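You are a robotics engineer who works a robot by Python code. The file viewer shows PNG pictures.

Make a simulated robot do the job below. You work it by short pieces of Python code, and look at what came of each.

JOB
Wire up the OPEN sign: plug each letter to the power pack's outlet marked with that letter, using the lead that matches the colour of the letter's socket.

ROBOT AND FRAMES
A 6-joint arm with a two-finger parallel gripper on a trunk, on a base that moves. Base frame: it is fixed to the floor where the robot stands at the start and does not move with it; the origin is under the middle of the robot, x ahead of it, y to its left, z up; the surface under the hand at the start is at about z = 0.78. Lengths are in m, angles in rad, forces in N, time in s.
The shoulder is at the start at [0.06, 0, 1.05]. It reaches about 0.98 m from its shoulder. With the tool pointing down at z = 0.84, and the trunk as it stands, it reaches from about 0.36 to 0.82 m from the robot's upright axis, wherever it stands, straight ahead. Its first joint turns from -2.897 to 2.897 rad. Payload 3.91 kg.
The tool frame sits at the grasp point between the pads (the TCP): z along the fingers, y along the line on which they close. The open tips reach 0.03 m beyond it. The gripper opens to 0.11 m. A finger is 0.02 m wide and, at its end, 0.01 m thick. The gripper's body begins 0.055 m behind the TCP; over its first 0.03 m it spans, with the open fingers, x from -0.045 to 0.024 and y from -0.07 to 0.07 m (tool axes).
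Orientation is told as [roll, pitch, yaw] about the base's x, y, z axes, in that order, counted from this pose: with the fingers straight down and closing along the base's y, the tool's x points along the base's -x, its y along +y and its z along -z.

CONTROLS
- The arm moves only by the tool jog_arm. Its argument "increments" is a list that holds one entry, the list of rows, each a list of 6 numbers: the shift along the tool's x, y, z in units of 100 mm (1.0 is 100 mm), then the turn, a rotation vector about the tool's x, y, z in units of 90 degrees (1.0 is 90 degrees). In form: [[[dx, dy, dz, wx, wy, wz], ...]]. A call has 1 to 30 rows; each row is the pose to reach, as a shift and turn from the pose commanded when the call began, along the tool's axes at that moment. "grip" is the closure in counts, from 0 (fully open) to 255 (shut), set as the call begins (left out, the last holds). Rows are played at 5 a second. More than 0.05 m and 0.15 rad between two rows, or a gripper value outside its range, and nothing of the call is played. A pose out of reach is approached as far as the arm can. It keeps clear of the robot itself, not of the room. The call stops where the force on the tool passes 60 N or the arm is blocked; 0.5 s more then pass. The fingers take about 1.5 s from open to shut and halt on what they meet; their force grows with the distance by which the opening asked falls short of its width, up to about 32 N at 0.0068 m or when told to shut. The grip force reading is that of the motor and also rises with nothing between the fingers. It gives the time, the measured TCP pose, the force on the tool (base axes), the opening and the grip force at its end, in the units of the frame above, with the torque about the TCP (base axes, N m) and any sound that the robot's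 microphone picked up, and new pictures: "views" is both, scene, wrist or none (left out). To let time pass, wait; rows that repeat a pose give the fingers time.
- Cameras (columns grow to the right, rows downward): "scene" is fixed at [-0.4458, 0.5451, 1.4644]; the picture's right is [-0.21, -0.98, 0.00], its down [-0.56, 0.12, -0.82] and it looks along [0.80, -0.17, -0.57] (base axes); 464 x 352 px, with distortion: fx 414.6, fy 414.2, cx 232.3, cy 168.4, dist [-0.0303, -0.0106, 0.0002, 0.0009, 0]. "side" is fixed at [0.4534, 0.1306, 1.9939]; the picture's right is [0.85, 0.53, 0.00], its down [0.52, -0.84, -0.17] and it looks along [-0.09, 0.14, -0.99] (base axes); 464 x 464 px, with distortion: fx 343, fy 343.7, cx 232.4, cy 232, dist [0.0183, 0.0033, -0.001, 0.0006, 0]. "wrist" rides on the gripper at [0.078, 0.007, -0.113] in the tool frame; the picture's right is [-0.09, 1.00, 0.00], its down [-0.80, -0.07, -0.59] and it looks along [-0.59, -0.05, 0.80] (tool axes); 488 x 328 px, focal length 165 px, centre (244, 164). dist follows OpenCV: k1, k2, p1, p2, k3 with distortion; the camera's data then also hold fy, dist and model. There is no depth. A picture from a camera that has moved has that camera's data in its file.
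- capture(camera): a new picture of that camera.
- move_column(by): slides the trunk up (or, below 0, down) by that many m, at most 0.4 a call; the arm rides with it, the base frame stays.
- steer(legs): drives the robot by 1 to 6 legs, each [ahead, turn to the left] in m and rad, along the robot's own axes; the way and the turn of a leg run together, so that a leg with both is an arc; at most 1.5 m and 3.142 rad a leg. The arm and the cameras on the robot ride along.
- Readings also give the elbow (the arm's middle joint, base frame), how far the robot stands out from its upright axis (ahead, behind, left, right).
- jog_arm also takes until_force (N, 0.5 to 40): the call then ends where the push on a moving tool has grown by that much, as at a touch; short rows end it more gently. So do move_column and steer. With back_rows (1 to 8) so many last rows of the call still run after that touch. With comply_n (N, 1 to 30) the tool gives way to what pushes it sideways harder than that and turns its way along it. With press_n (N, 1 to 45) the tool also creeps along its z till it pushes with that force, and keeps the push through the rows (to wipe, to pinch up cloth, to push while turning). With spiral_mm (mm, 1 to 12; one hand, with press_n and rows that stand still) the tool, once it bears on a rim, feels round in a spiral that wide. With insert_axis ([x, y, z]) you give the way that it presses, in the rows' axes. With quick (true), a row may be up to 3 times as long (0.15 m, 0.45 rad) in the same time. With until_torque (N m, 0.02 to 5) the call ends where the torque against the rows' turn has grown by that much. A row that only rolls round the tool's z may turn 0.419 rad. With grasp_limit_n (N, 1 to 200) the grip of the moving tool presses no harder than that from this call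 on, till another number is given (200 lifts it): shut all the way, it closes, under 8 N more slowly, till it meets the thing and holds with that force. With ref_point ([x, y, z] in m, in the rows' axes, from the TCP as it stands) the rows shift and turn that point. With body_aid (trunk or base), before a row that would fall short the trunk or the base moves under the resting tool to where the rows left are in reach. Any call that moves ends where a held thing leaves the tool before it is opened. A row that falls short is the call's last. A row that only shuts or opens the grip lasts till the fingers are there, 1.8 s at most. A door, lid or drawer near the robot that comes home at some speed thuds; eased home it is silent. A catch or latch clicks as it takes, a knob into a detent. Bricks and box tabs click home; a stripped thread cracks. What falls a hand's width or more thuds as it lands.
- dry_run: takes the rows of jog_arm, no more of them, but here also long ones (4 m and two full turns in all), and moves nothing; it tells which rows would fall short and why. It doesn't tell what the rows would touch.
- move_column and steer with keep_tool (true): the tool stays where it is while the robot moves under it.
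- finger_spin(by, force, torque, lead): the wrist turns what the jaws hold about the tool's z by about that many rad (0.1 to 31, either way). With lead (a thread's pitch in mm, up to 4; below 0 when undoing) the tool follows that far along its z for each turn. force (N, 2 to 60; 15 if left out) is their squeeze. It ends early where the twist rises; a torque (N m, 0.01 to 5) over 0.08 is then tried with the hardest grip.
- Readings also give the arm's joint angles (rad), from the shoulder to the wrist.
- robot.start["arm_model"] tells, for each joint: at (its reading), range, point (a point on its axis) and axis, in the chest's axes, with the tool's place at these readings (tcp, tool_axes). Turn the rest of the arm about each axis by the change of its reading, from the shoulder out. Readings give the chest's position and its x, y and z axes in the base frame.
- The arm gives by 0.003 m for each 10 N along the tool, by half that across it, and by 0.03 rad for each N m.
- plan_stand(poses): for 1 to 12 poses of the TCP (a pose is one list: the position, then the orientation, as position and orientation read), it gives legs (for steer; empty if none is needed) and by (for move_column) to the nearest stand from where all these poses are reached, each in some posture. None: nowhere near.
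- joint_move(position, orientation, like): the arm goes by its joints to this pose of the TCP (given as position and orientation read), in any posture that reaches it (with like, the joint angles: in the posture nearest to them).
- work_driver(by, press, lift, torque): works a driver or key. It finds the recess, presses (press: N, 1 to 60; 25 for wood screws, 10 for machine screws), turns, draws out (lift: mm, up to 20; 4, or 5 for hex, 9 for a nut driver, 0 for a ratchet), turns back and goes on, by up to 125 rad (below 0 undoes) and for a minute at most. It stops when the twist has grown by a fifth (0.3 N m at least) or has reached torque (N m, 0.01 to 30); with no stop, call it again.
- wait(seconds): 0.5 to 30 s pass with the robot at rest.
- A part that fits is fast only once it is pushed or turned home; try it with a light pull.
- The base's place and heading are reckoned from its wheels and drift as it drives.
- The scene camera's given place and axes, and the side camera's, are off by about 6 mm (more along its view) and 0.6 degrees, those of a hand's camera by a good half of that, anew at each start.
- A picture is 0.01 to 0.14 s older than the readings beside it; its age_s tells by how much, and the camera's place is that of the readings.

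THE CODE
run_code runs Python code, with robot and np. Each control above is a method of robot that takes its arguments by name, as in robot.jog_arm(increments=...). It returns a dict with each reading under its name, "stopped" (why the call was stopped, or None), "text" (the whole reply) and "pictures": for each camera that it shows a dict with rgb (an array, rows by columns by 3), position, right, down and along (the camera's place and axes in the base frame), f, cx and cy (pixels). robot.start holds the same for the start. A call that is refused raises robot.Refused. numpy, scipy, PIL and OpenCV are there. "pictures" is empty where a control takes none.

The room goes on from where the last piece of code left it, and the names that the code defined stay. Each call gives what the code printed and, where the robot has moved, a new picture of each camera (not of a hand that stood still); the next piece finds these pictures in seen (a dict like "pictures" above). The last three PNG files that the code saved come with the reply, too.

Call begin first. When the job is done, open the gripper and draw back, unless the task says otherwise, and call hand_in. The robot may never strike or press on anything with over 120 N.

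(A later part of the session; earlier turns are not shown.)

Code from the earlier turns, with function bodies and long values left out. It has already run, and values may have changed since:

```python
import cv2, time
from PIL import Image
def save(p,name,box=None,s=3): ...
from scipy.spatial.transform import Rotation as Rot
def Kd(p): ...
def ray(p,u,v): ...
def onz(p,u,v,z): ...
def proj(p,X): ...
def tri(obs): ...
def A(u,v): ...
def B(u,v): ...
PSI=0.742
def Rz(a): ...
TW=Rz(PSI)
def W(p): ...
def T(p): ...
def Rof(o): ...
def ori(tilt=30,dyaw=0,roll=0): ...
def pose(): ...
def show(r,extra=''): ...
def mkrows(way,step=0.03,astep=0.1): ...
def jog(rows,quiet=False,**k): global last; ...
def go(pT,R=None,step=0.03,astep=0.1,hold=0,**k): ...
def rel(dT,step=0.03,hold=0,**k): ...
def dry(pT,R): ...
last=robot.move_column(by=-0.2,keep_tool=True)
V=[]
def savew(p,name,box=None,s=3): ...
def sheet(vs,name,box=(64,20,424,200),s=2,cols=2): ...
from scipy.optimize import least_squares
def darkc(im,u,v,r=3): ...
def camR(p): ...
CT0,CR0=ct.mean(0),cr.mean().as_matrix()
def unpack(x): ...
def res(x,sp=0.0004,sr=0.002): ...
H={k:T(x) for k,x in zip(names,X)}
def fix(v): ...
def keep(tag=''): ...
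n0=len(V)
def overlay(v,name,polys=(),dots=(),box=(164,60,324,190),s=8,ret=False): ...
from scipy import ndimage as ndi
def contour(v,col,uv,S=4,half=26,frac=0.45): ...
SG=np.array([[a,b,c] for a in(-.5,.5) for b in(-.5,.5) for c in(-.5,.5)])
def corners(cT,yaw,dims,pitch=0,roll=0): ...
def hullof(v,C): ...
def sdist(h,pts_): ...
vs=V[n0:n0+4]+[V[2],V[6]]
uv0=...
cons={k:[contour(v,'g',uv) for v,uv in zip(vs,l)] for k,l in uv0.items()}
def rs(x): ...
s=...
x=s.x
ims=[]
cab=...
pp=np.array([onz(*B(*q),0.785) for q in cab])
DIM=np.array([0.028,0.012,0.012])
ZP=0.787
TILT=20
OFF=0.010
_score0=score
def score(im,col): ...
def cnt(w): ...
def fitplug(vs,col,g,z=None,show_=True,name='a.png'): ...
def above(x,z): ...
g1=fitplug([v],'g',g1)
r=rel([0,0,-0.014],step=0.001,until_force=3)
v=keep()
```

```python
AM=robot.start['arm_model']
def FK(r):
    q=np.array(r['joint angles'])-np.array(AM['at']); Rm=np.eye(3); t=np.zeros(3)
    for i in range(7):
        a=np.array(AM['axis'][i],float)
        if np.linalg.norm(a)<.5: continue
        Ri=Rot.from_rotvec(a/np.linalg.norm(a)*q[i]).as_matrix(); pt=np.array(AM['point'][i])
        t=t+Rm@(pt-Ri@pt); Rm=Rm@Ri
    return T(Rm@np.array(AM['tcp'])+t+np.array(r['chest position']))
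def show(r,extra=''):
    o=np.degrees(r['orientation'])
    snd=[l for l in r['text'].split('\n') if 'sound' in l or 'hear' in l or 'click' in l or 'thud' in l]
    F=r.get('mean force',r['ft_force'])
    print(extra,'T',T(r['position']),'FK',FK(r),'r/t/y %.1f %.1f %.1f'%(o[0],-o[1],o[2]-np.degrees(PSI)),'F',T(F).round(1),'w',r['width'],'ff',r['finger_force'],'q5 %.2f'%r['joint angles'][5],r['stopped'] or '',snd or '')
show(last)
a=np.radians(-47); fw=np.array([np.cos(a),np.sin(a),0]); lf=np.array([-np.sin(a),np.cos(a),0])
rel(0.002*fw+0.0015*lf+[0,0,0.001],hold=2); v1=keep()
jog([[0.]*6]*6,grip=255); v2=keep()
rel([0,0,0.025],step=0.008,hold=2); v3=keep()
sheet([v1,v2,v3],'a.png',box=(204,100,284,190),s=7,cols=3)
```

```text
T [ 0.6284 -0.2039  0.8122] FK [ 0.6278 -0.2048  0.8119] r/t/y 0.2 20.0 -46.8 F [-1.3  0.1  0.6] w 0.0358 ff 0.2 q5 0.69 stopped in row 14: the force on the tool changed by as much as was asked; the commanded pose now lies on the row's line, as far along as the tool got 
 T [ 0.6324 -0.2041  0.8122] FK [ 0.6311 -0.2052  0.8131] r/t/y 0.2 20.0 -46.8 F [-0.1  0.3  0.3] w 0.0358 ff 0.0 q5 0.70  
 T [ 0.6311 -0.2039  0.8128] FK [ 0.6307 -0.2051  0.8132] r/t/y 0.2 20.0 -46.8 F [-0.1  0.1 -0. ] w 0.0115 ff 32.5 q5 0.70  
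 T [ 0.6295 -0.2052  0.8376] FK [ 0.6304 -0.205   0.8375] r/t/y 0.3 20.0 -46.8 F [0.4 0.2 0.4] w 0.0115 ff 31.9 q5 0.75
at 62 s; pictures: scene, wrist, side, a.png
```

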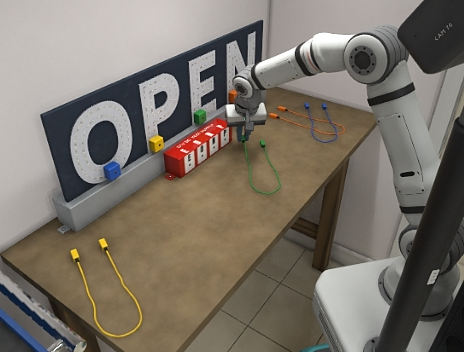

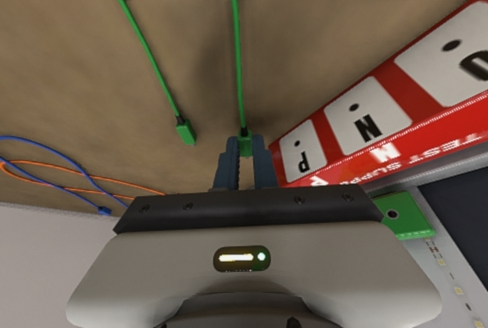

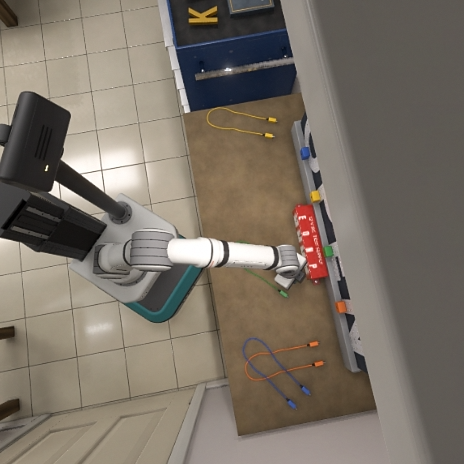

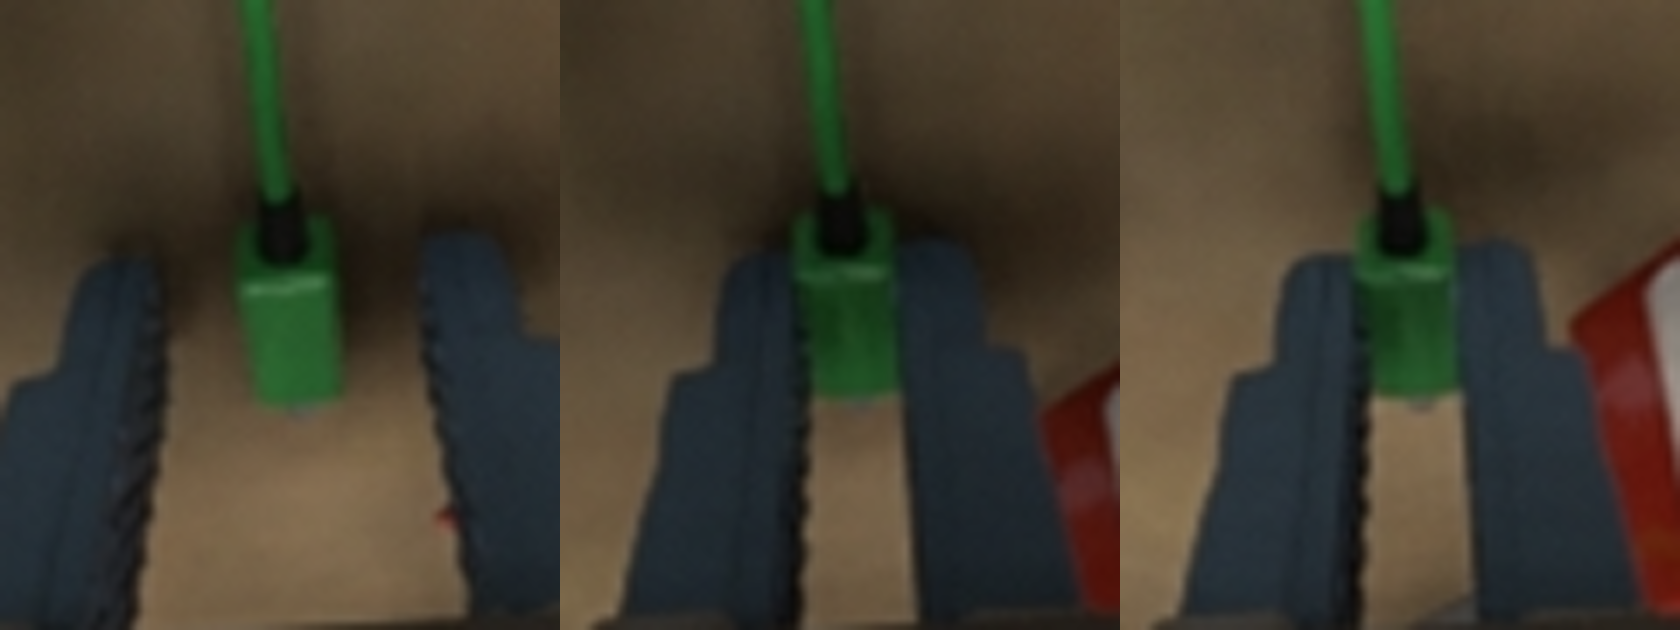

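```python
LOG=[]
def logit(r): LOG.append((FK(r),T(r['position'])-FK(r)))
def pose():
    f=FK(last); a=np.array([l[0] for l in LOG]); b=np.array([l[1] for l in LOG])
    w=np.exp(-((a-f)**2).sum(1)/(2*0.12**2))+1e-9
    return W(f+(w[:,None]*b).sum(0)/(w.sum()+0.5)),Rof(last['orientation'])
for a_,b_ in [([0.6284,-0.2039,0.8122],[0.6278,-0.2048,0.8119]),([0.6324,-0.2041,0.8122],[0.6311,-0.2052,0.8131]),([0.6311,-0.2039,0.8128],[0.6307,-0.2051,0.8132]),([0.6295,-0.2052,0.8376],[0.6304,-0.205,0.8375])]:
    LOG.append((np.array(b_),np.array(a_)-b_))
def jog(rows,quiet=False,**k):
    global last
    last=robot.jog_arm(increments=[rows],**k); logit(last)
    if not quiet: show(last)
    return last
def keep(tag=''):
    p=dict(robot.capture(camera='wrist')['pictures']['wrist']); P,R=pose()
    Rcam=camR(p)@CR0.T; U,_,Vt=np.linalg.svd(Rcam); Rcam=U@Vt
    p.update(tcp=P,R=Rot.from_matrix([Rcam,R]).mean().as_matrix(),tag=tag,width=last['width'])
    V.append(fix(p)); return V[-1]
RT=TW.T@ori(TILT,0)     # tool axes in the plug's frame (forward, left, up)
def inhand(fwd,dz): return RT.T@np.array([fwd,0,dz])
def handplug(v,fwd,dz,pitch=0):
    Rm=Rot.from_euler('y',pitch).as_matrix()
    def tw(q): return v['tcp']+((np.array([fwd,0,dz])+np.atleast_2d(q)@Rm.T)@RT)@v['R'].T
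    ring=lambda x,r:[[x,r*np.cos(t),r*np.sin(t)] for t in np.linspace(0,6.283,16)]
    return [hullof(v,tw(SG*DIM)),proj(v,tw(ring(0.0235,0.00275))),proj(v,tw(np.array([[-.014,a,b] for a,b in[(-.006,-.006),(.006,-.006),(.006,.006),(-.006,.006)]])))]
def holering(v,h,r=0.003): return proj(v,[W(h+[0,r*np.cos(t),r*np.sin(t)]) for t in np.linspace(0,6.283,16)])
FW,DZ=0.010,-0.0262
def front(h,gap): return np.array(h)+[-(FW+0.0235+gap),0,-DZ]
go([0.60,-0.17,0.86],ori(TILT,-30))
go([0.60,-0.0135,0.85],ori(TILT,0))
go(front(H['E'],0.018),ori(TILT,0),step=0.01,hold=2); v=keep()
overlay(v,'a.png',polys=handplug(v,FW,DZ)+[holering(v,H[k]) for k in 'EON'],box=(164,110,304,195),s=11)
```

```text
T [ 0.5997 -0.1703  0.8611] FK [ 0.5994 -0.1702  0.8613] r/t/y 0.1 20.3 -30.4 F [ 0.1  0.  -0.6] w 0.0115 ff 31.9 q5 0.69  
 T [ 0.6027 -0.01    0.8514] FK [ 0.6015 -0.0101  0.8514] r/t/y -0.1 19.6 0.2 F [-0.9  0.2 -0.5] w 0.0115 ff 32.2 q5 0.64  
 T [ 0.6313 -0.018   0.8305] FK [ 0.6298 -0.0178  0.8305] r/t/y 0.2 20.1 0.1 F [-0.1  0.2 -0.4] w 0.0115 ff 32.0 q5 0.61
at 66 s; pictures: scene, wrist, side, a.png
```

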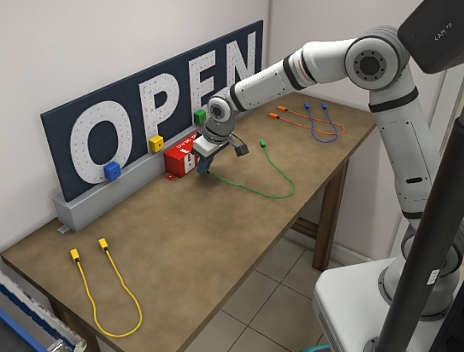

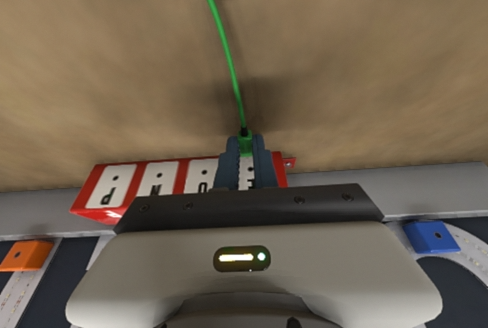

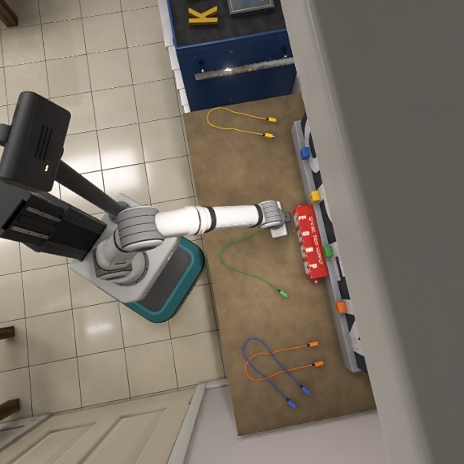

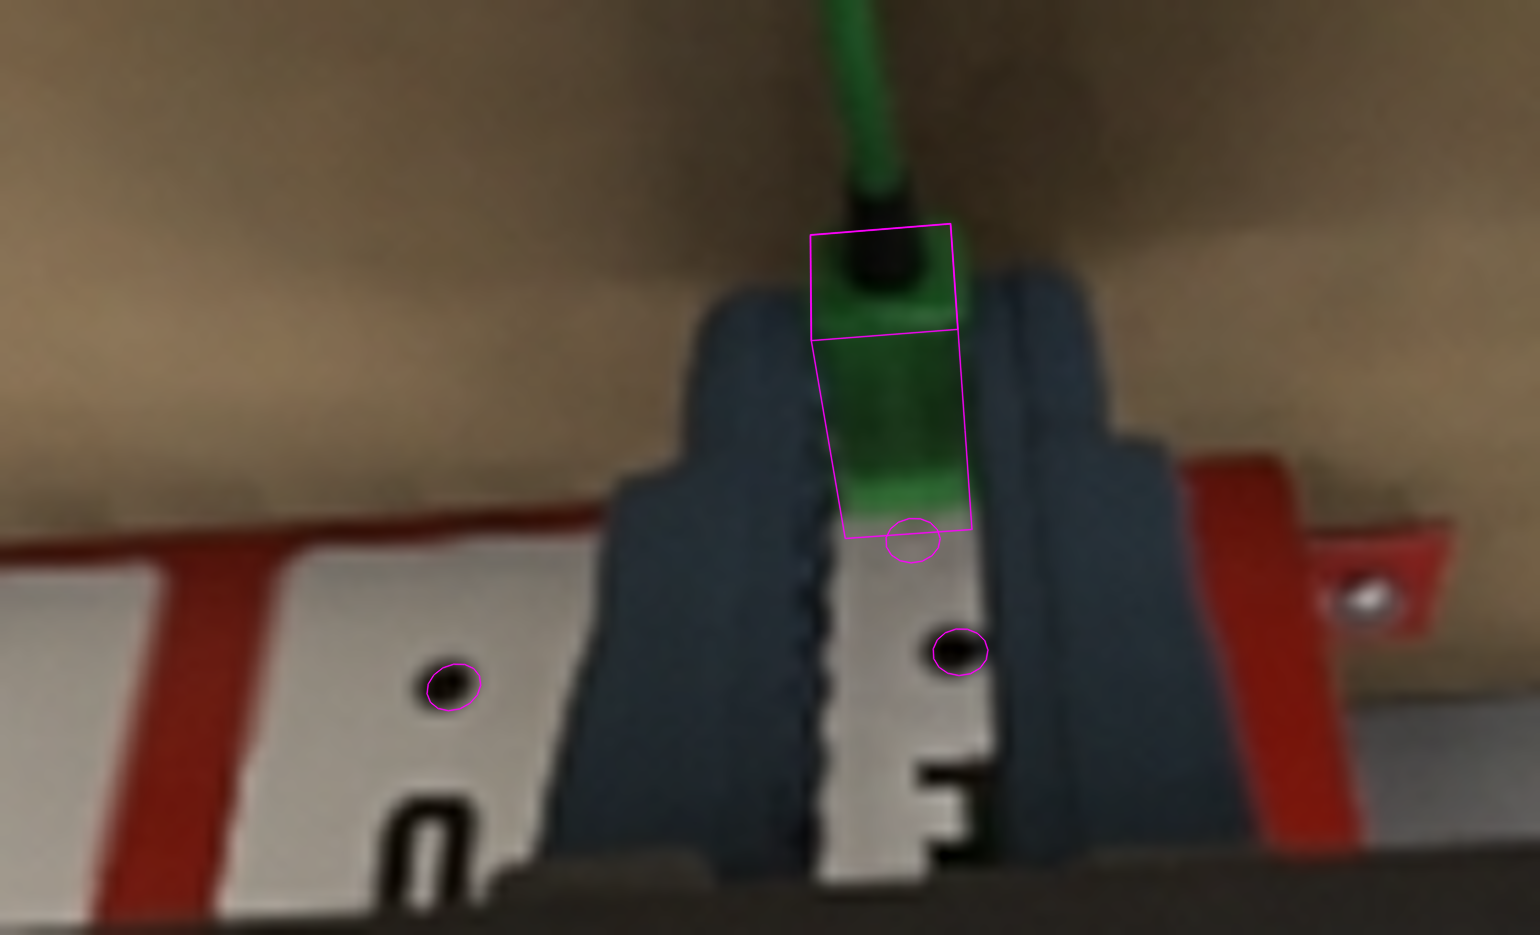

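```python
def settle(pT,R,tol=0.0004,n=4):
    for i in range(n):
        P,Rc=pose(); e=np.array(pT)-T(P)
        ang=np.linalg.norm(Rot.from_matrix(Rc.T@R).as_rotvec())
        if np.abs(e).max()<tol and ang<0.012: break
        go(pT,R if ang>0.012 else Rc,step=0.005,hold=3,quiet=True)
        if last['stopped']: break
    show(last,'settled e=%s n=%d'%((T(pose()[0])-pT)*1000,i))
FW=0.009
def holeerr(v,k):
    uv=proj(v,W(H[k]))[0]; u,w=darkc(v['rgb'],*uv,r=3.2)
    o,r=ray(v,u,w); o,r=T(o),T(r); X=o+r*(H[k][0]-o[0])/r[0]
    return X-H[k]
settle(front(H['E'],0.008),ori(TILT,0)); v=keep()
print(holeerr(v,'E')*1000,holeerr(v,'O')*1000)
overlay(v,'a.png',polys=handplug(v,FW,DZ)+[holering(v,H[k]) for k in 'EON'],box=(184,110,304,195),s=11)
```

```text
settled e=[0.323  0.3273 0.1404] n=3 T [ 0.6433 -0.013   0.8318] FK [ 0.6427 -0.0136  0.8322] r/t/y 0.2 20.1 0.1 F [0.4 0.2 0.1] w 0.0115 ff 32.1 q5 0.64  
[ 0.     -0.7709 -0.3955] [ 0.     -0.8102 -0.4579]
at 69 s; pictures: scene, wrist, side, a.png
```

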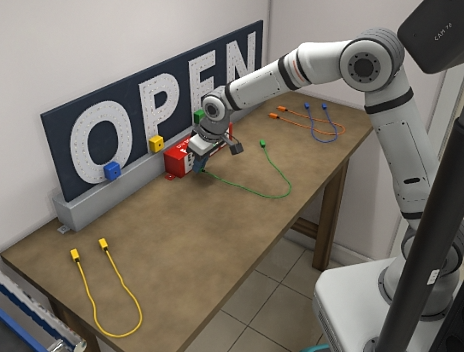

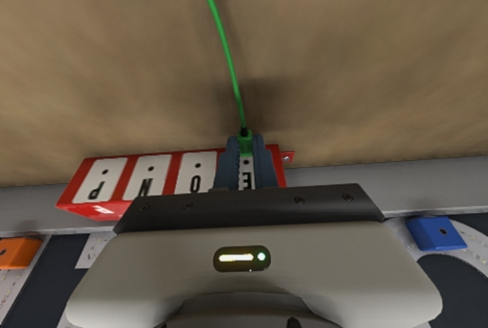

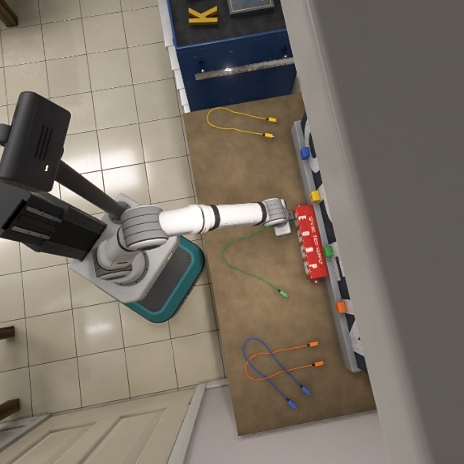

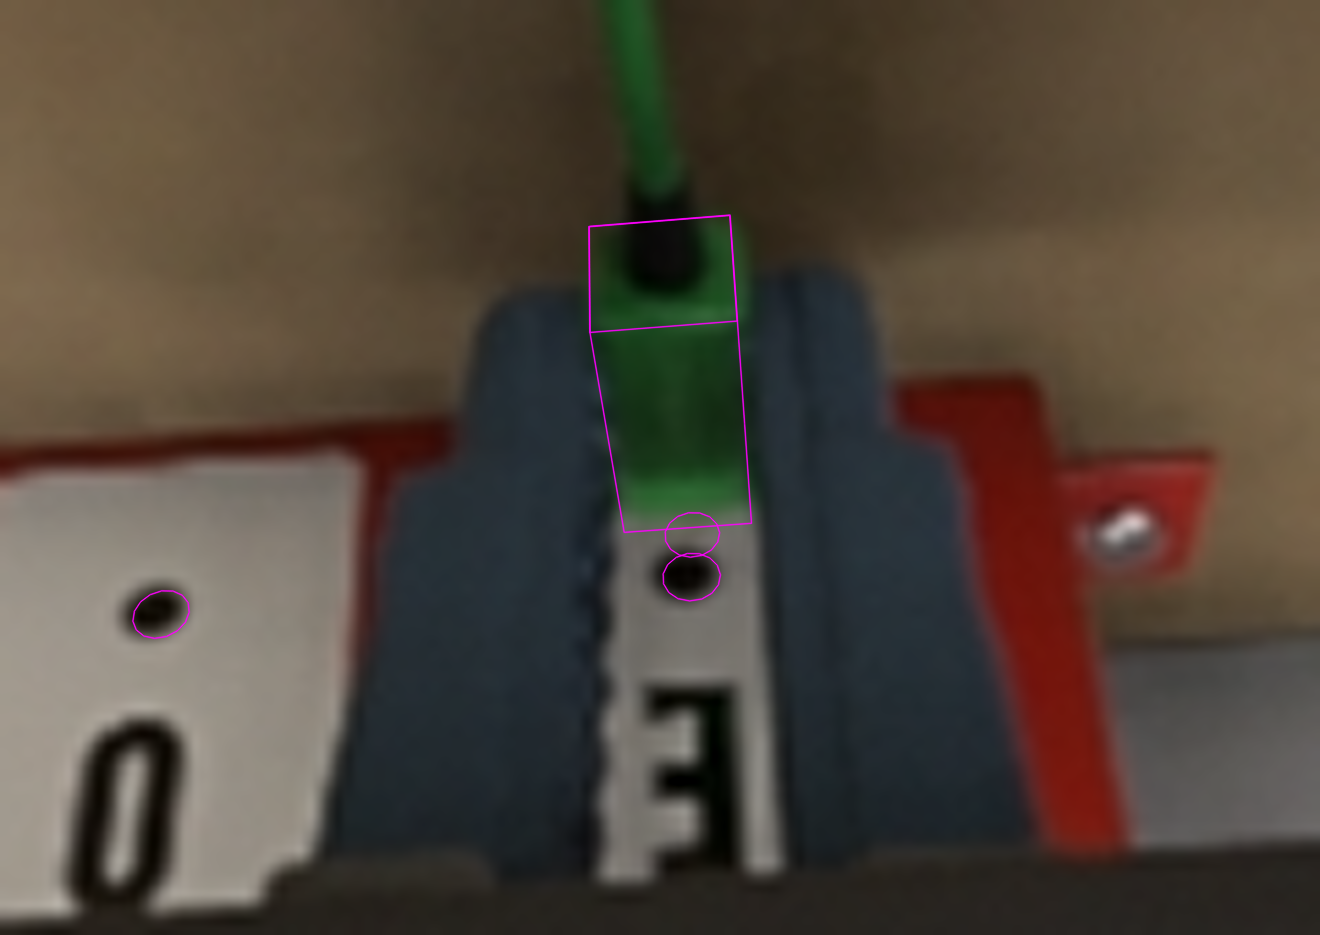

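```python
rel([0.003,-0.0011,-0.0004],step=0.001,hold=3); v=keep()
r=rel([0.016,0,0],step=0.0007,until_force=4); v2=keep()
print('gap',(front(H['E'],0)-T(pose()[0]))*1000); print(r['text'])
Image.fromarray(np.hstack([overlay(a,'',polys=handplug(a,FW,DZ)+[holering(a,H[k]) for k in 'EON'],box=(204,110,284,195),s=10,ret=True) for a in (v,v2)])).save('a.png')
```

```text
T [ 0.6454 -0.0132  0.8316] FK [ 0.6451 -0.0139  0.8314] r/t/y 0.2 20.1 0.1 F [-0.5  0.2  0. ] w 0.0115 ff 31.6 q5 0.64  
 T [ 0.6509 -0.0157  0.8335] FK [ 0.6508 -0.0149  0.8332] r/t/y 0.1 20.1 0.1 F [ 0.2 -0.4  0.2] w 0.0115 ff 32.3 q5 0.64 stopped in row 11: the force on the tool changed by as much as was asked; the commanded pose now lies on the row's line, as far along as the tool got 
gap [-0.4256  1.0395 -1.1159]
clock: 72.8
position: [0.4904, 0.4283, 0.8335]
orientation: [0.002, -0.351, 0.743]
ft_force: [0.4, -0.2, 0.2]
ft_torque: [0.02, -0.03, 0.02]
width: 0.0115
finger_force: 32.3
joint angles: [-0.789, 0.445, 0.0, 1.702, -0.019, 0.644, 0.058]
elbow: [0.2053, 0.1466, 1.1918]
joints allow a turn about the tool's z of: [2.967, -2.967]
trunk travel left (down, up): [-0.276, 0.334]
robot x, y, heading: [0.0033, -0.0026, -0.002]
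stands out: [0.531, 0.26, 0.473, 0.263]
chest position: [0.0001, -0.0006, 0.8506]
chest axes: [[1.0, 0.0, -0.0001], [0.0, 1.0, 0.0], [0.0001, 0.0, 1.0]]
stopped in row 11: the force on the tool changed by as much as was asked; the commanded pose now lies on the row's line, as far along as the tool got
at 73 s; pictures: scene, wrist, side, a.png
```

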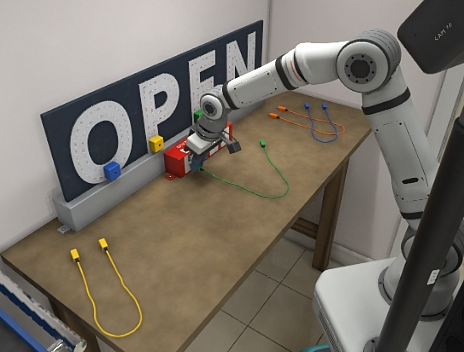

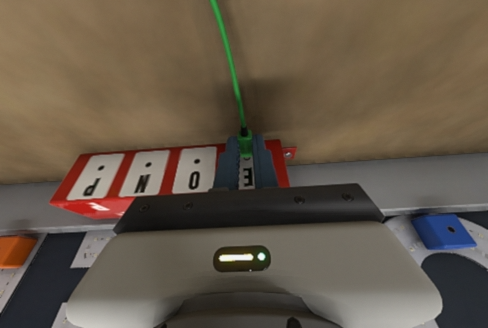

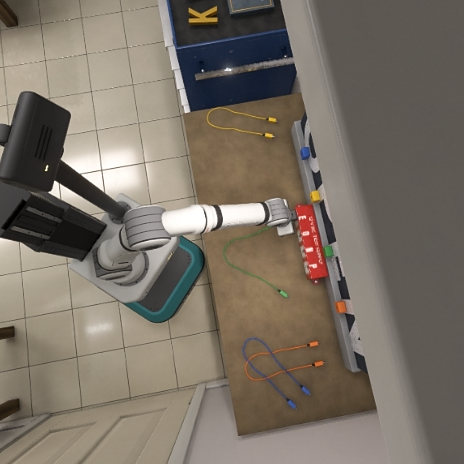

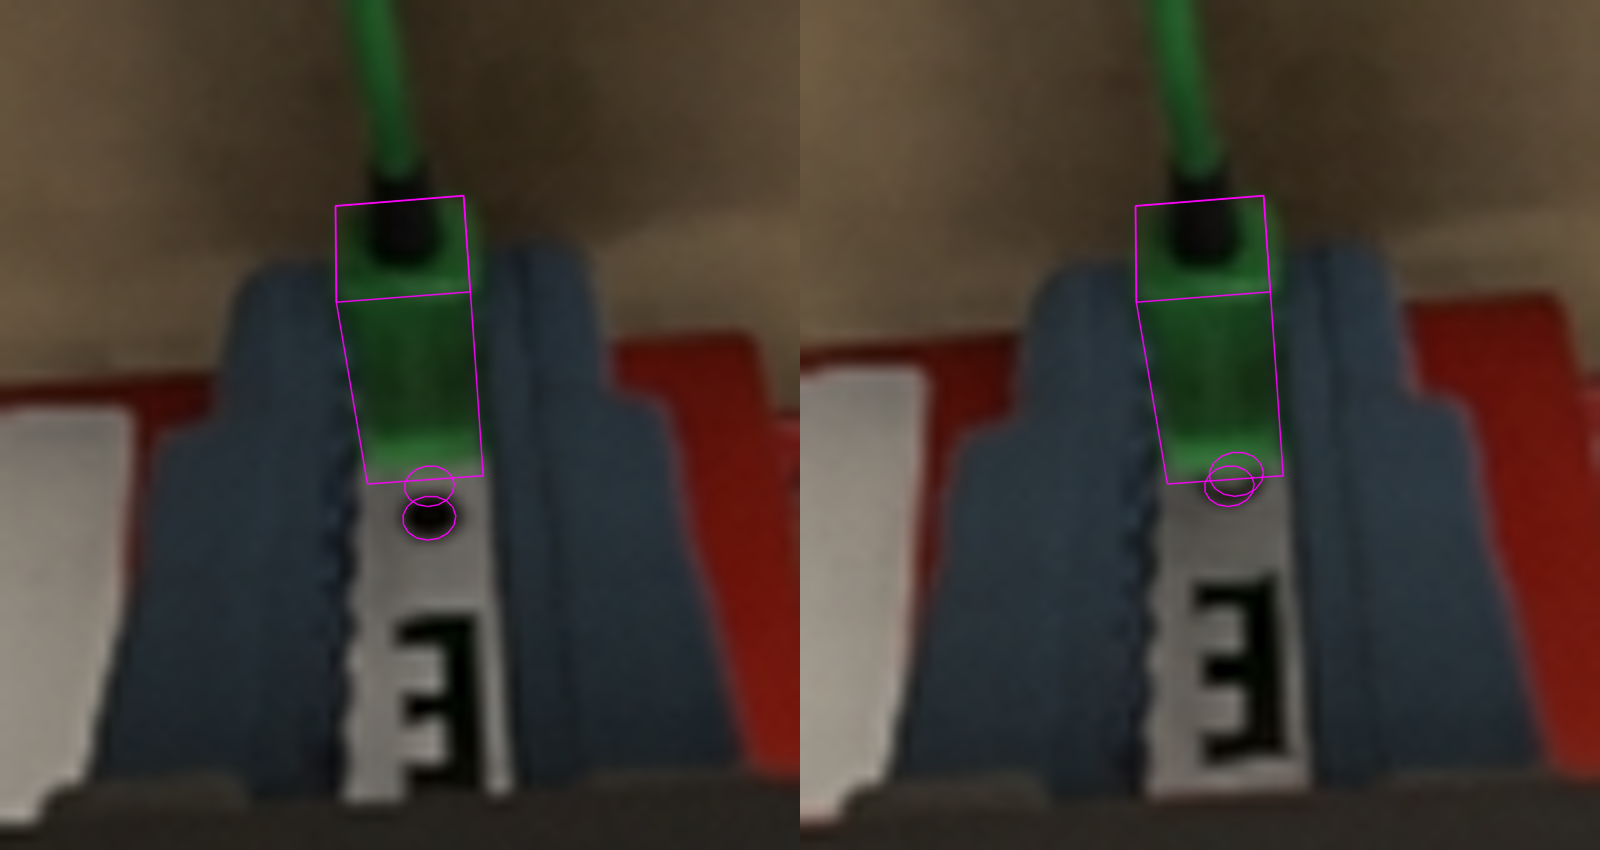

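```python
def axis(): return [float(a) for a in pose()[1].T@W([1,0,0])]
r=jog([[0.]*6]*10,press_n=15,spiral_mm=3,insert_axis=axis()); print(r['text'])
v2=keep(); print('gap',(front(H['E'],0)-T(pose()[0]))*1000)
overlay(v2,'a.png',polys=handplug(v2,FW,DZ)+[holering(v2,H[k]) for k in 'EON'],box=(184,110,304,195),s=11)
```

```text
T [ 0.6631 -0.0142  0.835 ] FK [ 0.6616 -0.0142  0.8342] r/t/y -0.3 15.1 0.2 F [-7.3 -0.6  1.1] w 0.0115 ff 31.2 q5 0.79 stopped in row 10: it sank and bears again, or is held from two sides; the commanded pose is now the measured one ['heard: snap']
clock: 76.8
position: [0.4984, 0.4376, 0.835]
orientation: [-0.005, -0.264, 0.745]
ft_force: [-3.1, -3.2, 3.4]
mean force: [-4.97, -5.39, 1.11]
ft_torque: [0.0, 0.03, -0.04]
width: 0.0115
finger_force: 31.2
joint angles: [-0.791, 0.503, 0.0, 1.587, -0.024, 0.791, 0.061]
elbow: [0.2181, 0.1599, 1.1814]
joints allow a turn about the tool's z of: [2.967, -2.967]
the tool went since the first touch: [0.0063, 0.0061, 0.0021]
trunk travel left (down, up): [-0.276, 0.334]
robot x, y, heading: [0.0033, -0.0026, -0.002]
stands out: [0.542, 0.26, 0.485, 0.263]
chest position: [-0.0003, -0.0008, 0.8506]
chest axes: [[1.0, -0.0001, 0.0004], [0.0001, 1.0, 0.0003], [-0.0004, -0.0003, 1.0]]
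heard: snap
stopped in row 10: it sank and bears again, or is held from two sides; the commanded pose is now the measured one
gap [-11.3013   0.3498  -2.252 ]
at 77 s; pictures: scene, wrist, side, a.png
```

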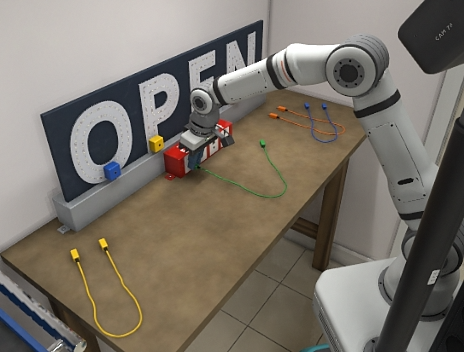

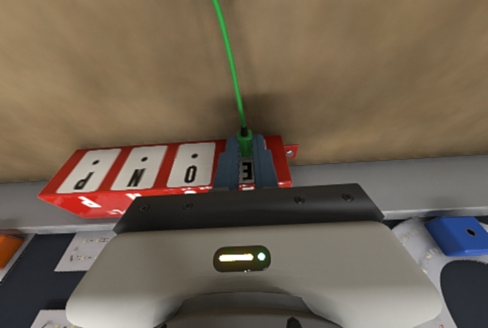

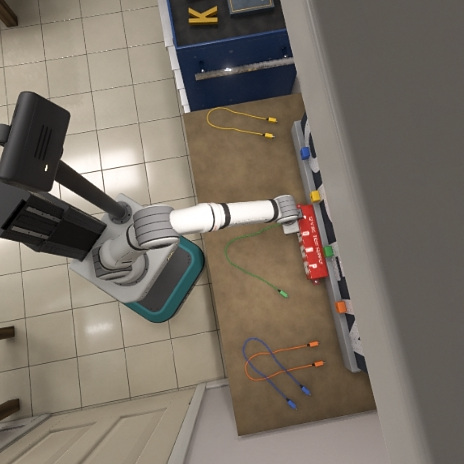

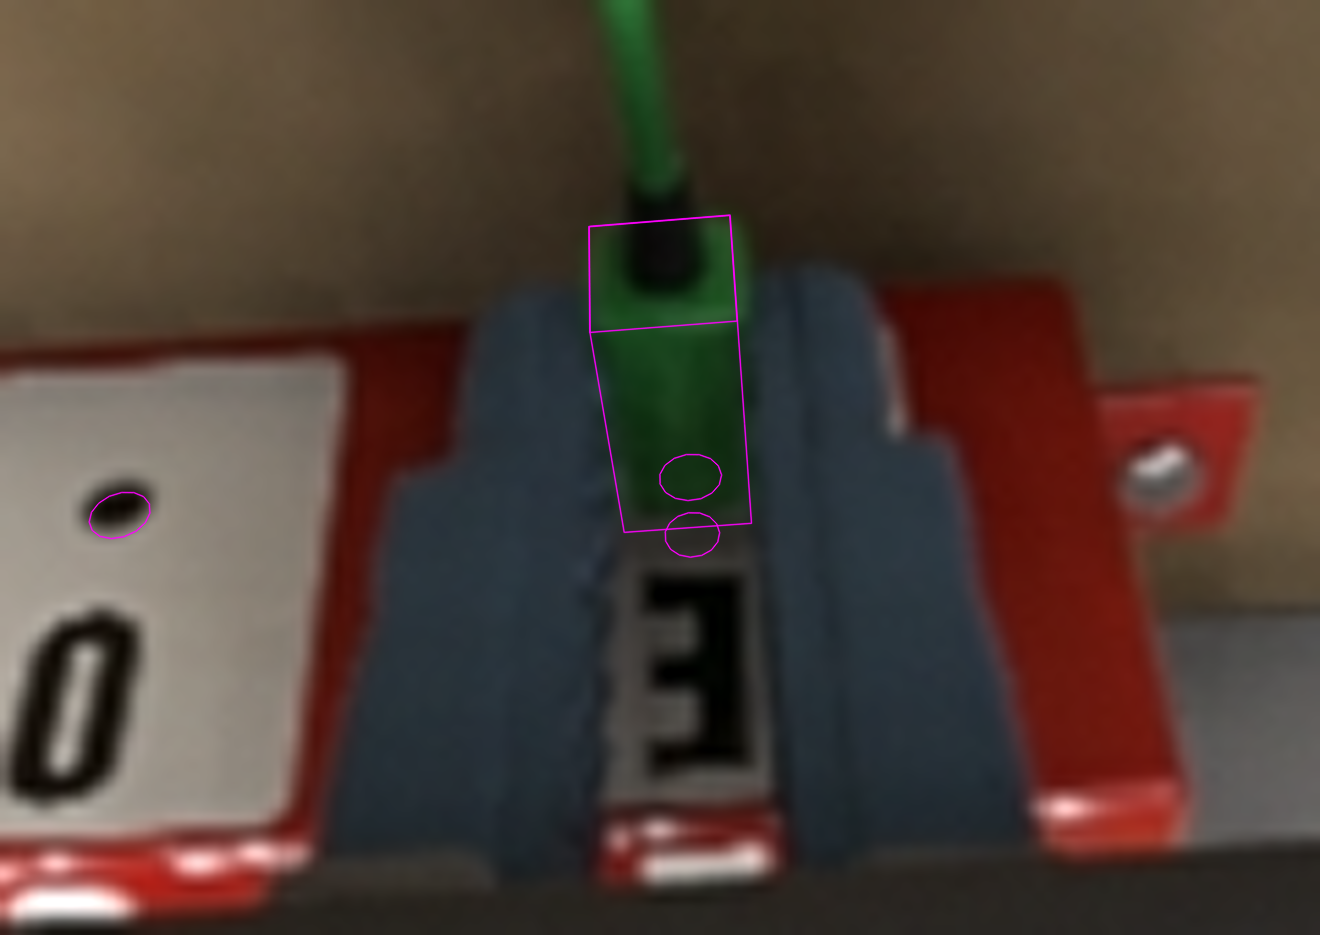

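```python
P,Rc=pose(); piv=P+Rc@inhand(0.023,DZ); print(T(piv))
Rn=ori(TILT,0); tgt=T(piv-Rn@inhand(0.023,DZ))
go(tgt,Rn,astep=0.015,hold=3)
r=rel([0.005,0,0],step=0.0005,until_force=12,hold=2); print(r['ft_torque'])
v2=keep(); print('gap',(front(H['E'],0)-T(pose()[0]))*1000)
overlay(v2,'a.png',polys=handplug(v2,FW,DZ)+[holering(v2,H[k]) for k in 'EON'],box=(184,110,304,195),s=11)
```

```text
[ 0.6828 -0.014   0.8063]
 T [ 0.6603 -0.0141  0.833 ] FK [ 0.6597 -0.0141  0.8326] r/t/y 0.0 19.8 0.2 F [-4.   0.8  1.2] w 0.0115 ff 31.9 q5 0.67  
 T [ 0.6609 -0.0141  0.8331] FK [ 0.6613 -0.0139  0.8325] r/t/y -0.1 19.4 0.1 F [-13.1   0.6   3.4] w 0.0115 ff 31.8 q5 0.68  
[-0.13, 0.16, -0.01]
gap [-10.9221   0.1446  -0.5626]
at 81 s; pictures: scene, wrist, side, a.png
```

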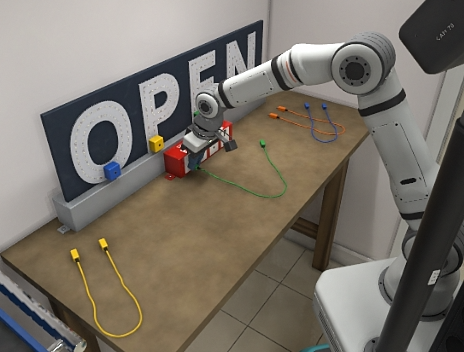

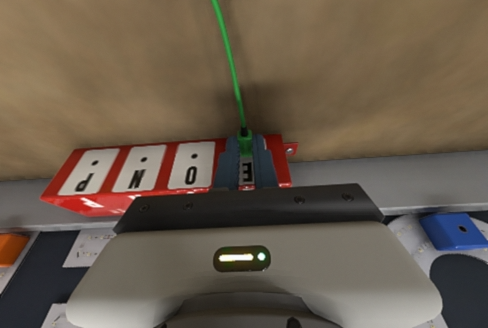

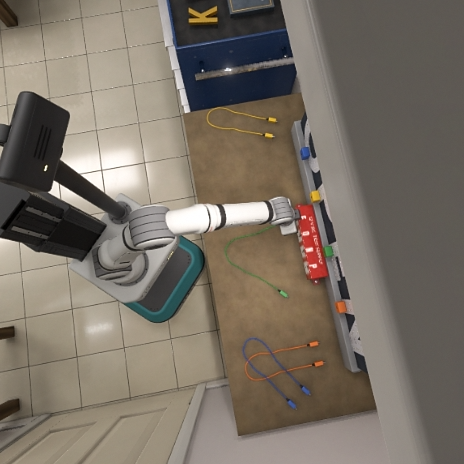

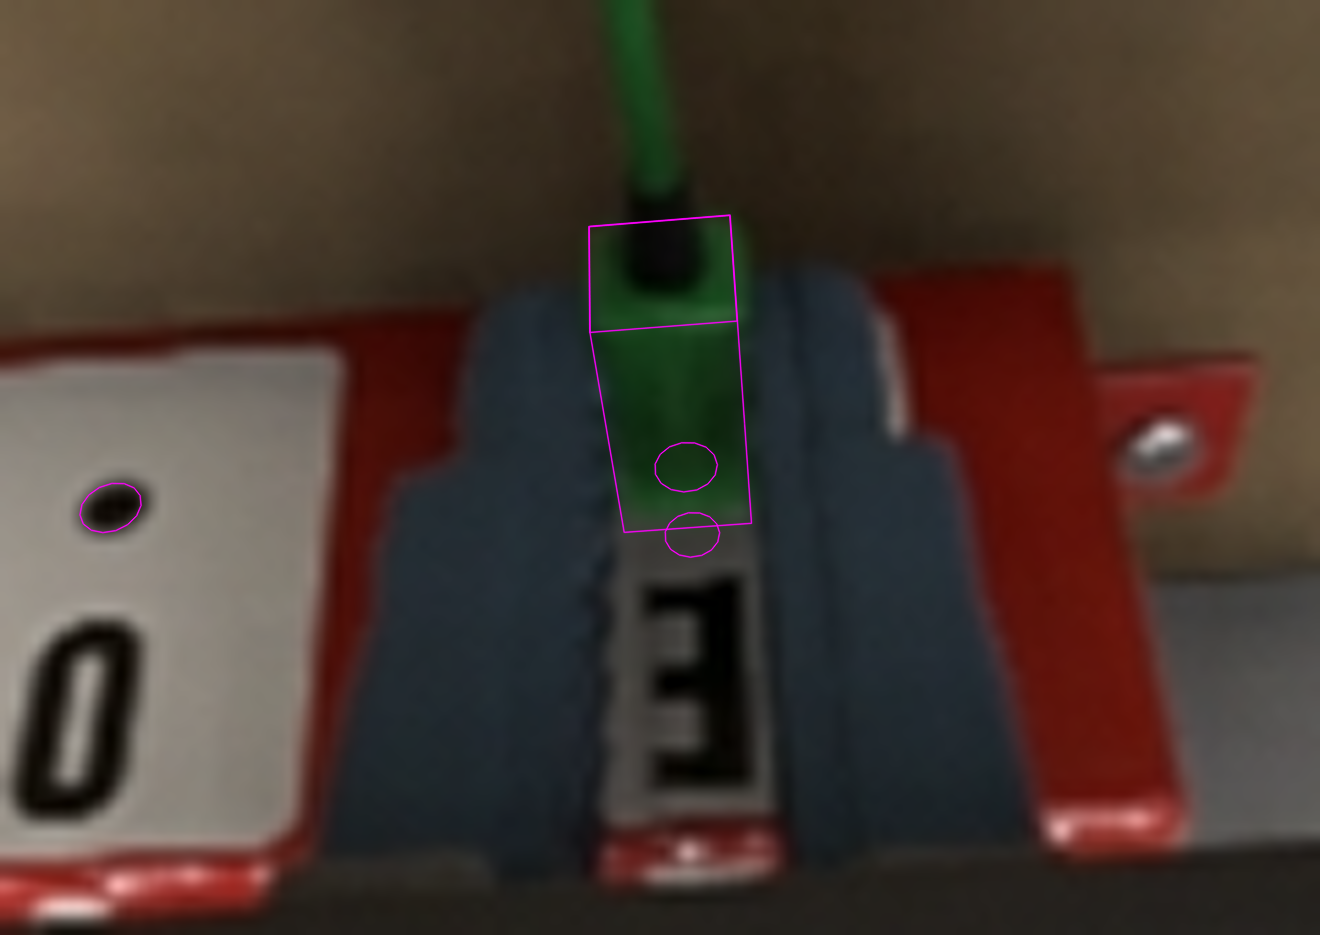

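```python
for i in range(5):
    r=rel([-0.0009,0,0],hold=4)
    if T(r.get('mean force',r['ft_force']))[0]>1.8: break
print('gap',(front(H['E'],0)-T(pose()[0]))*1000)
```

```text
T [ 0.6609 -0.0141  0.8332] FK [ 0.6618 -0.0139  0.8331] r/t/y -0.1 19.3 0.1 F [-13.2   0.5   1.6] w 0.0115 ff 32.5 q5 0.68  
 T [ 0.6608 -0.0142  0.8331] FK [ 0.662  -0.0146  0.8326] r/t/y -0.1 19.4 0.1 F [-11.2   1.9   1.7] w 0.0115 ff 32.1 q5 0.68  
 T [ 0.6608 -0.0142  0.8331] FK [ 0.662  -0.0146  0.8326] r/t/y -0.1 19.4 0.1 F [-11.2   2.2   1.7] w 0.0115 ff 31.9 q5 0.68  
 T [ 0.6608 -0.0141  0.833 ] FK [ 0.6613 -0.0142  0.8327] r/t/y -0.1 19.7 0.1 F [-5.9 -0.7  1. ] w 0.0115 ff 32.0 q5 0.67  
 T [ 0.6607 -0.0142  0.8329] FK [ 0.6612 -0.0139  0.8334] r/t/y -0.1 19.8 0.2 F [-4.1  0.9  1.2] w 0.0115 ff 31.3 q5 0.67  
gap [-10.4603   0.1439  -1.469 ]
at 87 s; pictures: scene, wrist, side
```

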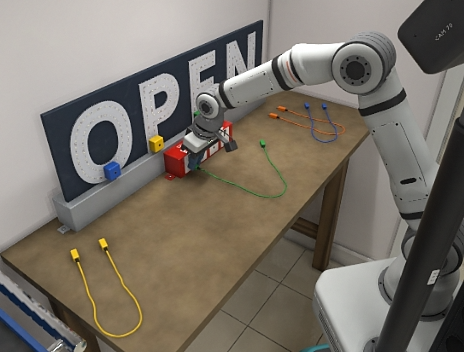

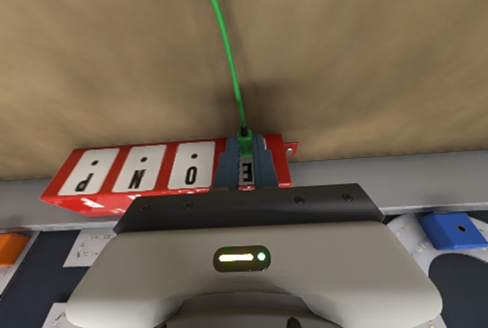

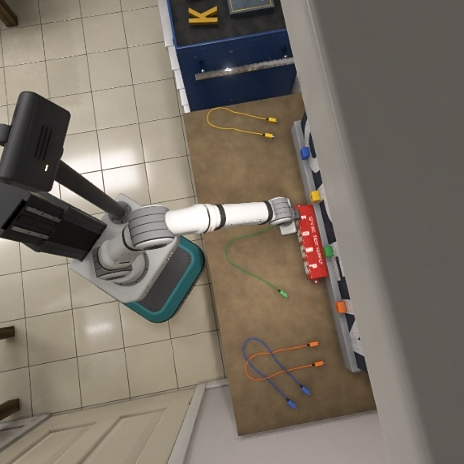

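```python
for i in range(6):
    r=rel([-0.0007,0,0],hold=4)
    if T(r.get('mean force',r['ft_force']))[0]>1.5: break
print('gap',(front(H['E'],0)-T(pose()[0]))*1000)
```

```text
T [ 0.6606 -0.0143  0.8329] FK [ 0.6604 -0.0147  0.8333] r/t/y 0.1 19.9 0.2 F [-2.1  2.2  1.1] w 0.0115 ff 31.9 q5 0.66  
 T [ 0.6606 -0.0143  0.8329] FK [ 0.6608 -0.0147  0.8335] r/t/y 0.1 19.9 0.2 F [-2.1  2.   0.7] w 0.0115 ff 32.2 q5 0.66  
 T [ 0.6605 -0.0142  0.8328] FK [ 0.6599 -0.0149  0.8326] r/t/y 0.0 20.2 0.3 F [1.5 2.1 0.5] w 0.0115 ff 32.1 q5 0.66  
 T [ 0.6605 -0.0142  0.8328] FK [ 0.6599 -0.0148  0.8332] r/t/y 0.0 20.1 0.2 F [ 2.   2.  -1.4] w 0.0115 ff 32.0 q5 0.66  
gap [-9.2425  1.0088 -1.1904]
at 91 s; pictures: scene, wrist, side
```

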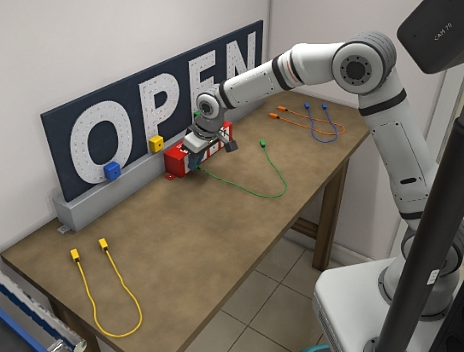

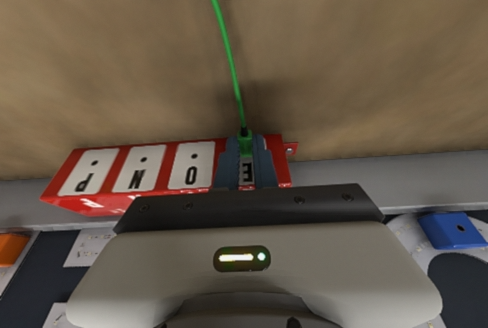

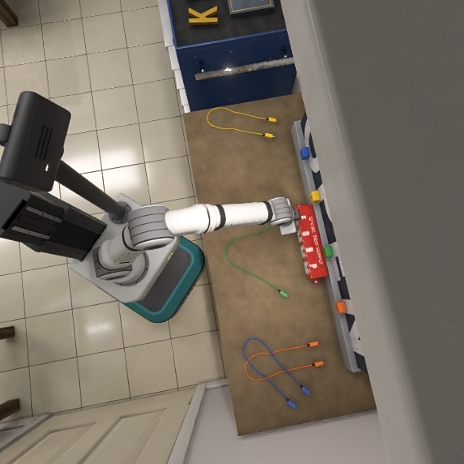

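```python
rel([0.0018,0.0003,0],step=0.0006,hold=3)
def release(w=0.028):
    jog([[0.]*6]*4,grip=cnt(w))
    rel([-0.012,0,0.035],step=0.008)
    rel([-0.02,0,0.04],step=0.015,hold=1)
release()
go([0.62,0.05,0.90],ori(20,-50),grip=cnt(0.036),hold=2); v=keep()
def seated(v,k): return [hullof(v,corners(H[k]-[0.014,0,0],0,DIM))]
overlay(v,'a.png',polys=seated(v,'E'),box=(164,60,344,190),s=8)
```

```text
T [ 0.6605 -0.0142  0.8328] FK [ 0.6596 -0.014   0.8319] r/t/y -0.1 20.1 0.2 F [0.  0.3 0.9] w 0.0115 ff 32.1 q5 0.66  
 T [ 0.6604 -0.0134  0.8316] FK [ 0.6605 -0.0139  0.8322] r/t/y -0.1 20.1 0.2 F [-0.  -0.1  0.5] w 0.028 ff 0.0 q5 0.66  
 T [ 0.6479 -0.0143  0.8676] FK [ 0.6473 -0.0146  0.8678] r/t/y 0.0 20.1 0.2 F [-0.2  0.4  0.1] w 0.028 ff 0.0 q5 0.72  
 T [ 0.6279 -0.0145  0.9058] FK [ 0.6278 -0.0141  0.9069] r/t/y -0.1 20.1 0.2 F [0.4 0.3 0.4] w 0.028 ff 0.1 q5 0.79  
 T [0.6221 0.0498 0.8999] FK [0.6203 0.0505 0.8992] r/t/y 0.0 20.1 -50.1 F [-0.4  0.4 -0.3] w 0.0357 ff 0.1 q5 1.05
at 99 s; pictures: scene, wrist, side, a.png
```

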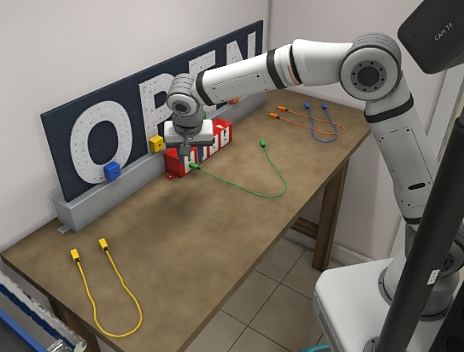

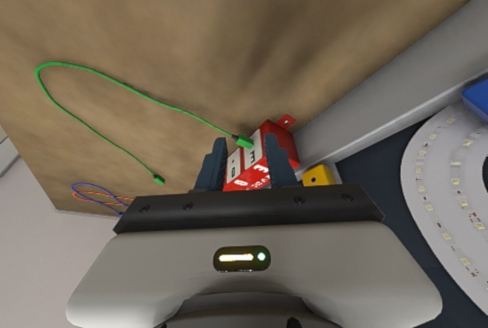

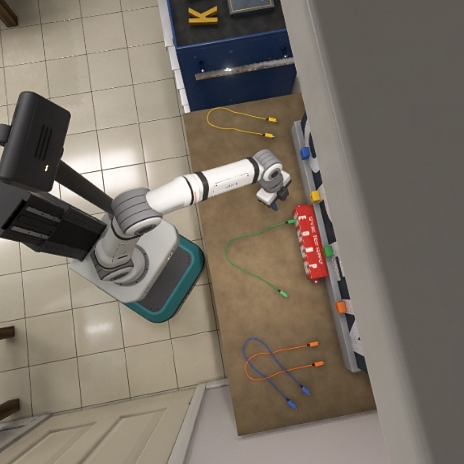

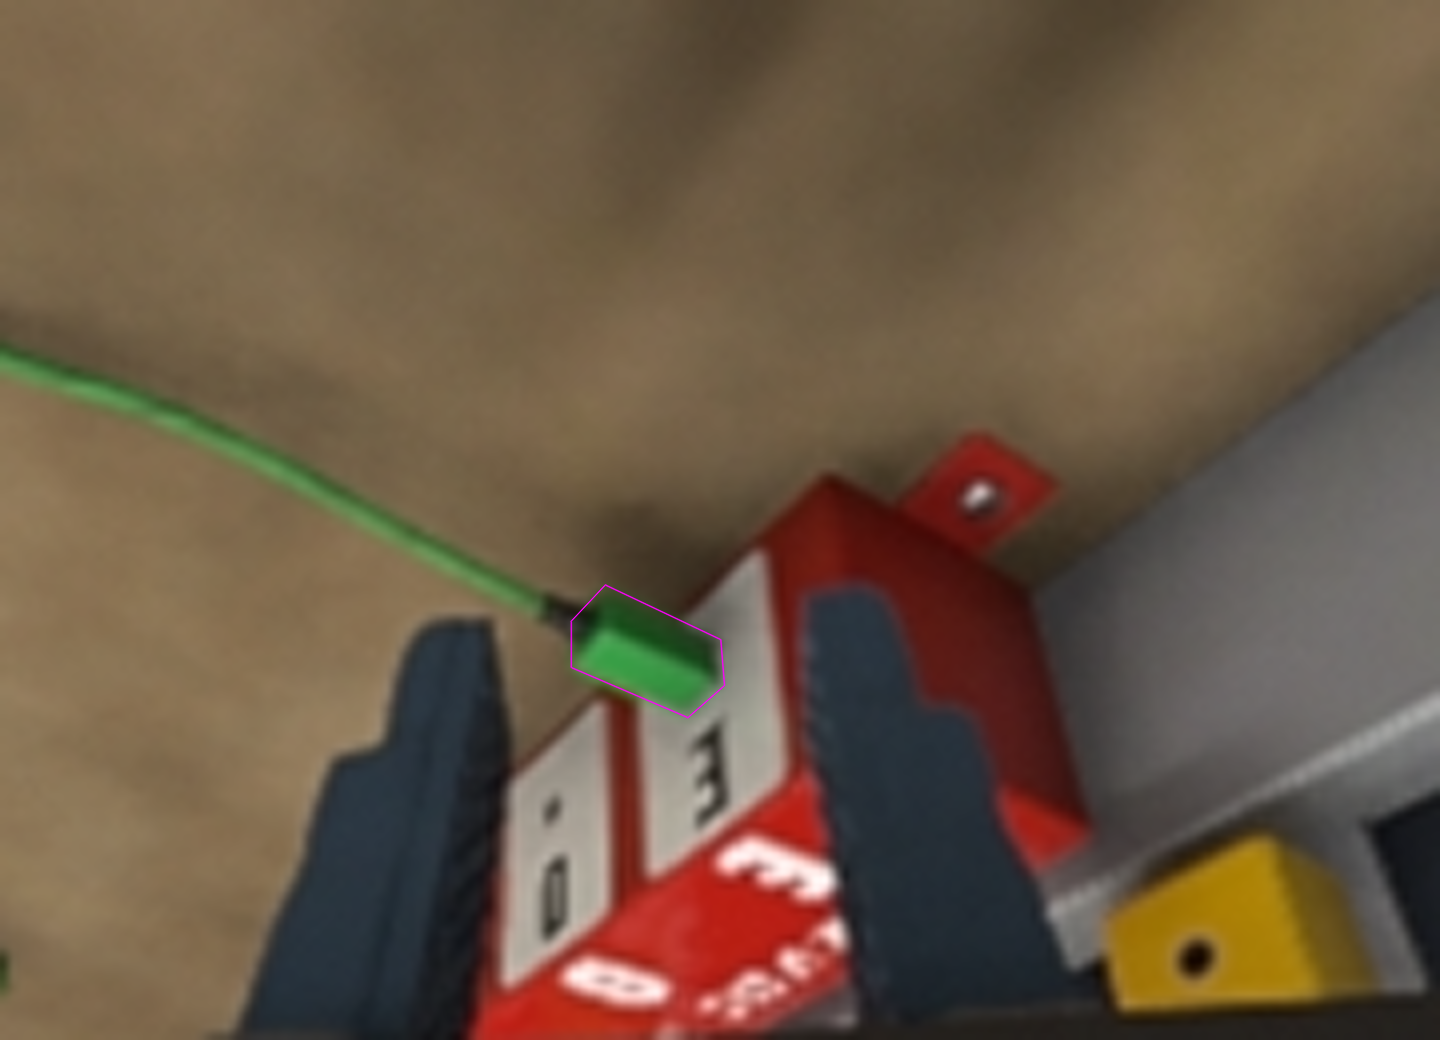

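```python
def look_plug(col,g,zs=(0.87,0.84)):
    g=np.array(g,float)
    for z in zs:
        r=go(*above(g,z),grip=cnt(0.034),hold=3)
        if r['stopped']: raise Exception('stopped')
        v=keep(); g=fitplug([v],col,g)
    return g
go([0.62,0.2,0.93],ori(20,-20))
y2=look_plug('y',[0.656,0.325,np.radians(-17)])
```

```text
T [0.6205 0.2014 0.9316] FK [0.6207 0.1996 0.9316] r/t/y 0.2 20.1 -19.9 F [0.8 0.2 0.3] w 0.0357 ff 0.0 q5 1.05  
 T [0.6478 0.3267 0.8701] FK [0.647  0.3271 0.8696] r/t/y -0.1 19.5 -17.1 F [-0.1  0.4 -0.1] w 0.0342 ff 0.1 q5 1.12  
plug [0.6609 0.3237] yaw -26.2 res 1.09 grow 0.80
 T [0.6545 0.3267 0.8389] FK [0.6535 0.3272 0.8394] r/t/y -0.1 20.3 -26.1 F [-0.1  0.2  0.1] w 0.0342 ff 0.0 q5 1.13  
plug [0.6598 0.3239] yaw -23.4 res 0.94 grow 0.77
at 104 s; pictures: scene, wrist, side, a.png
```

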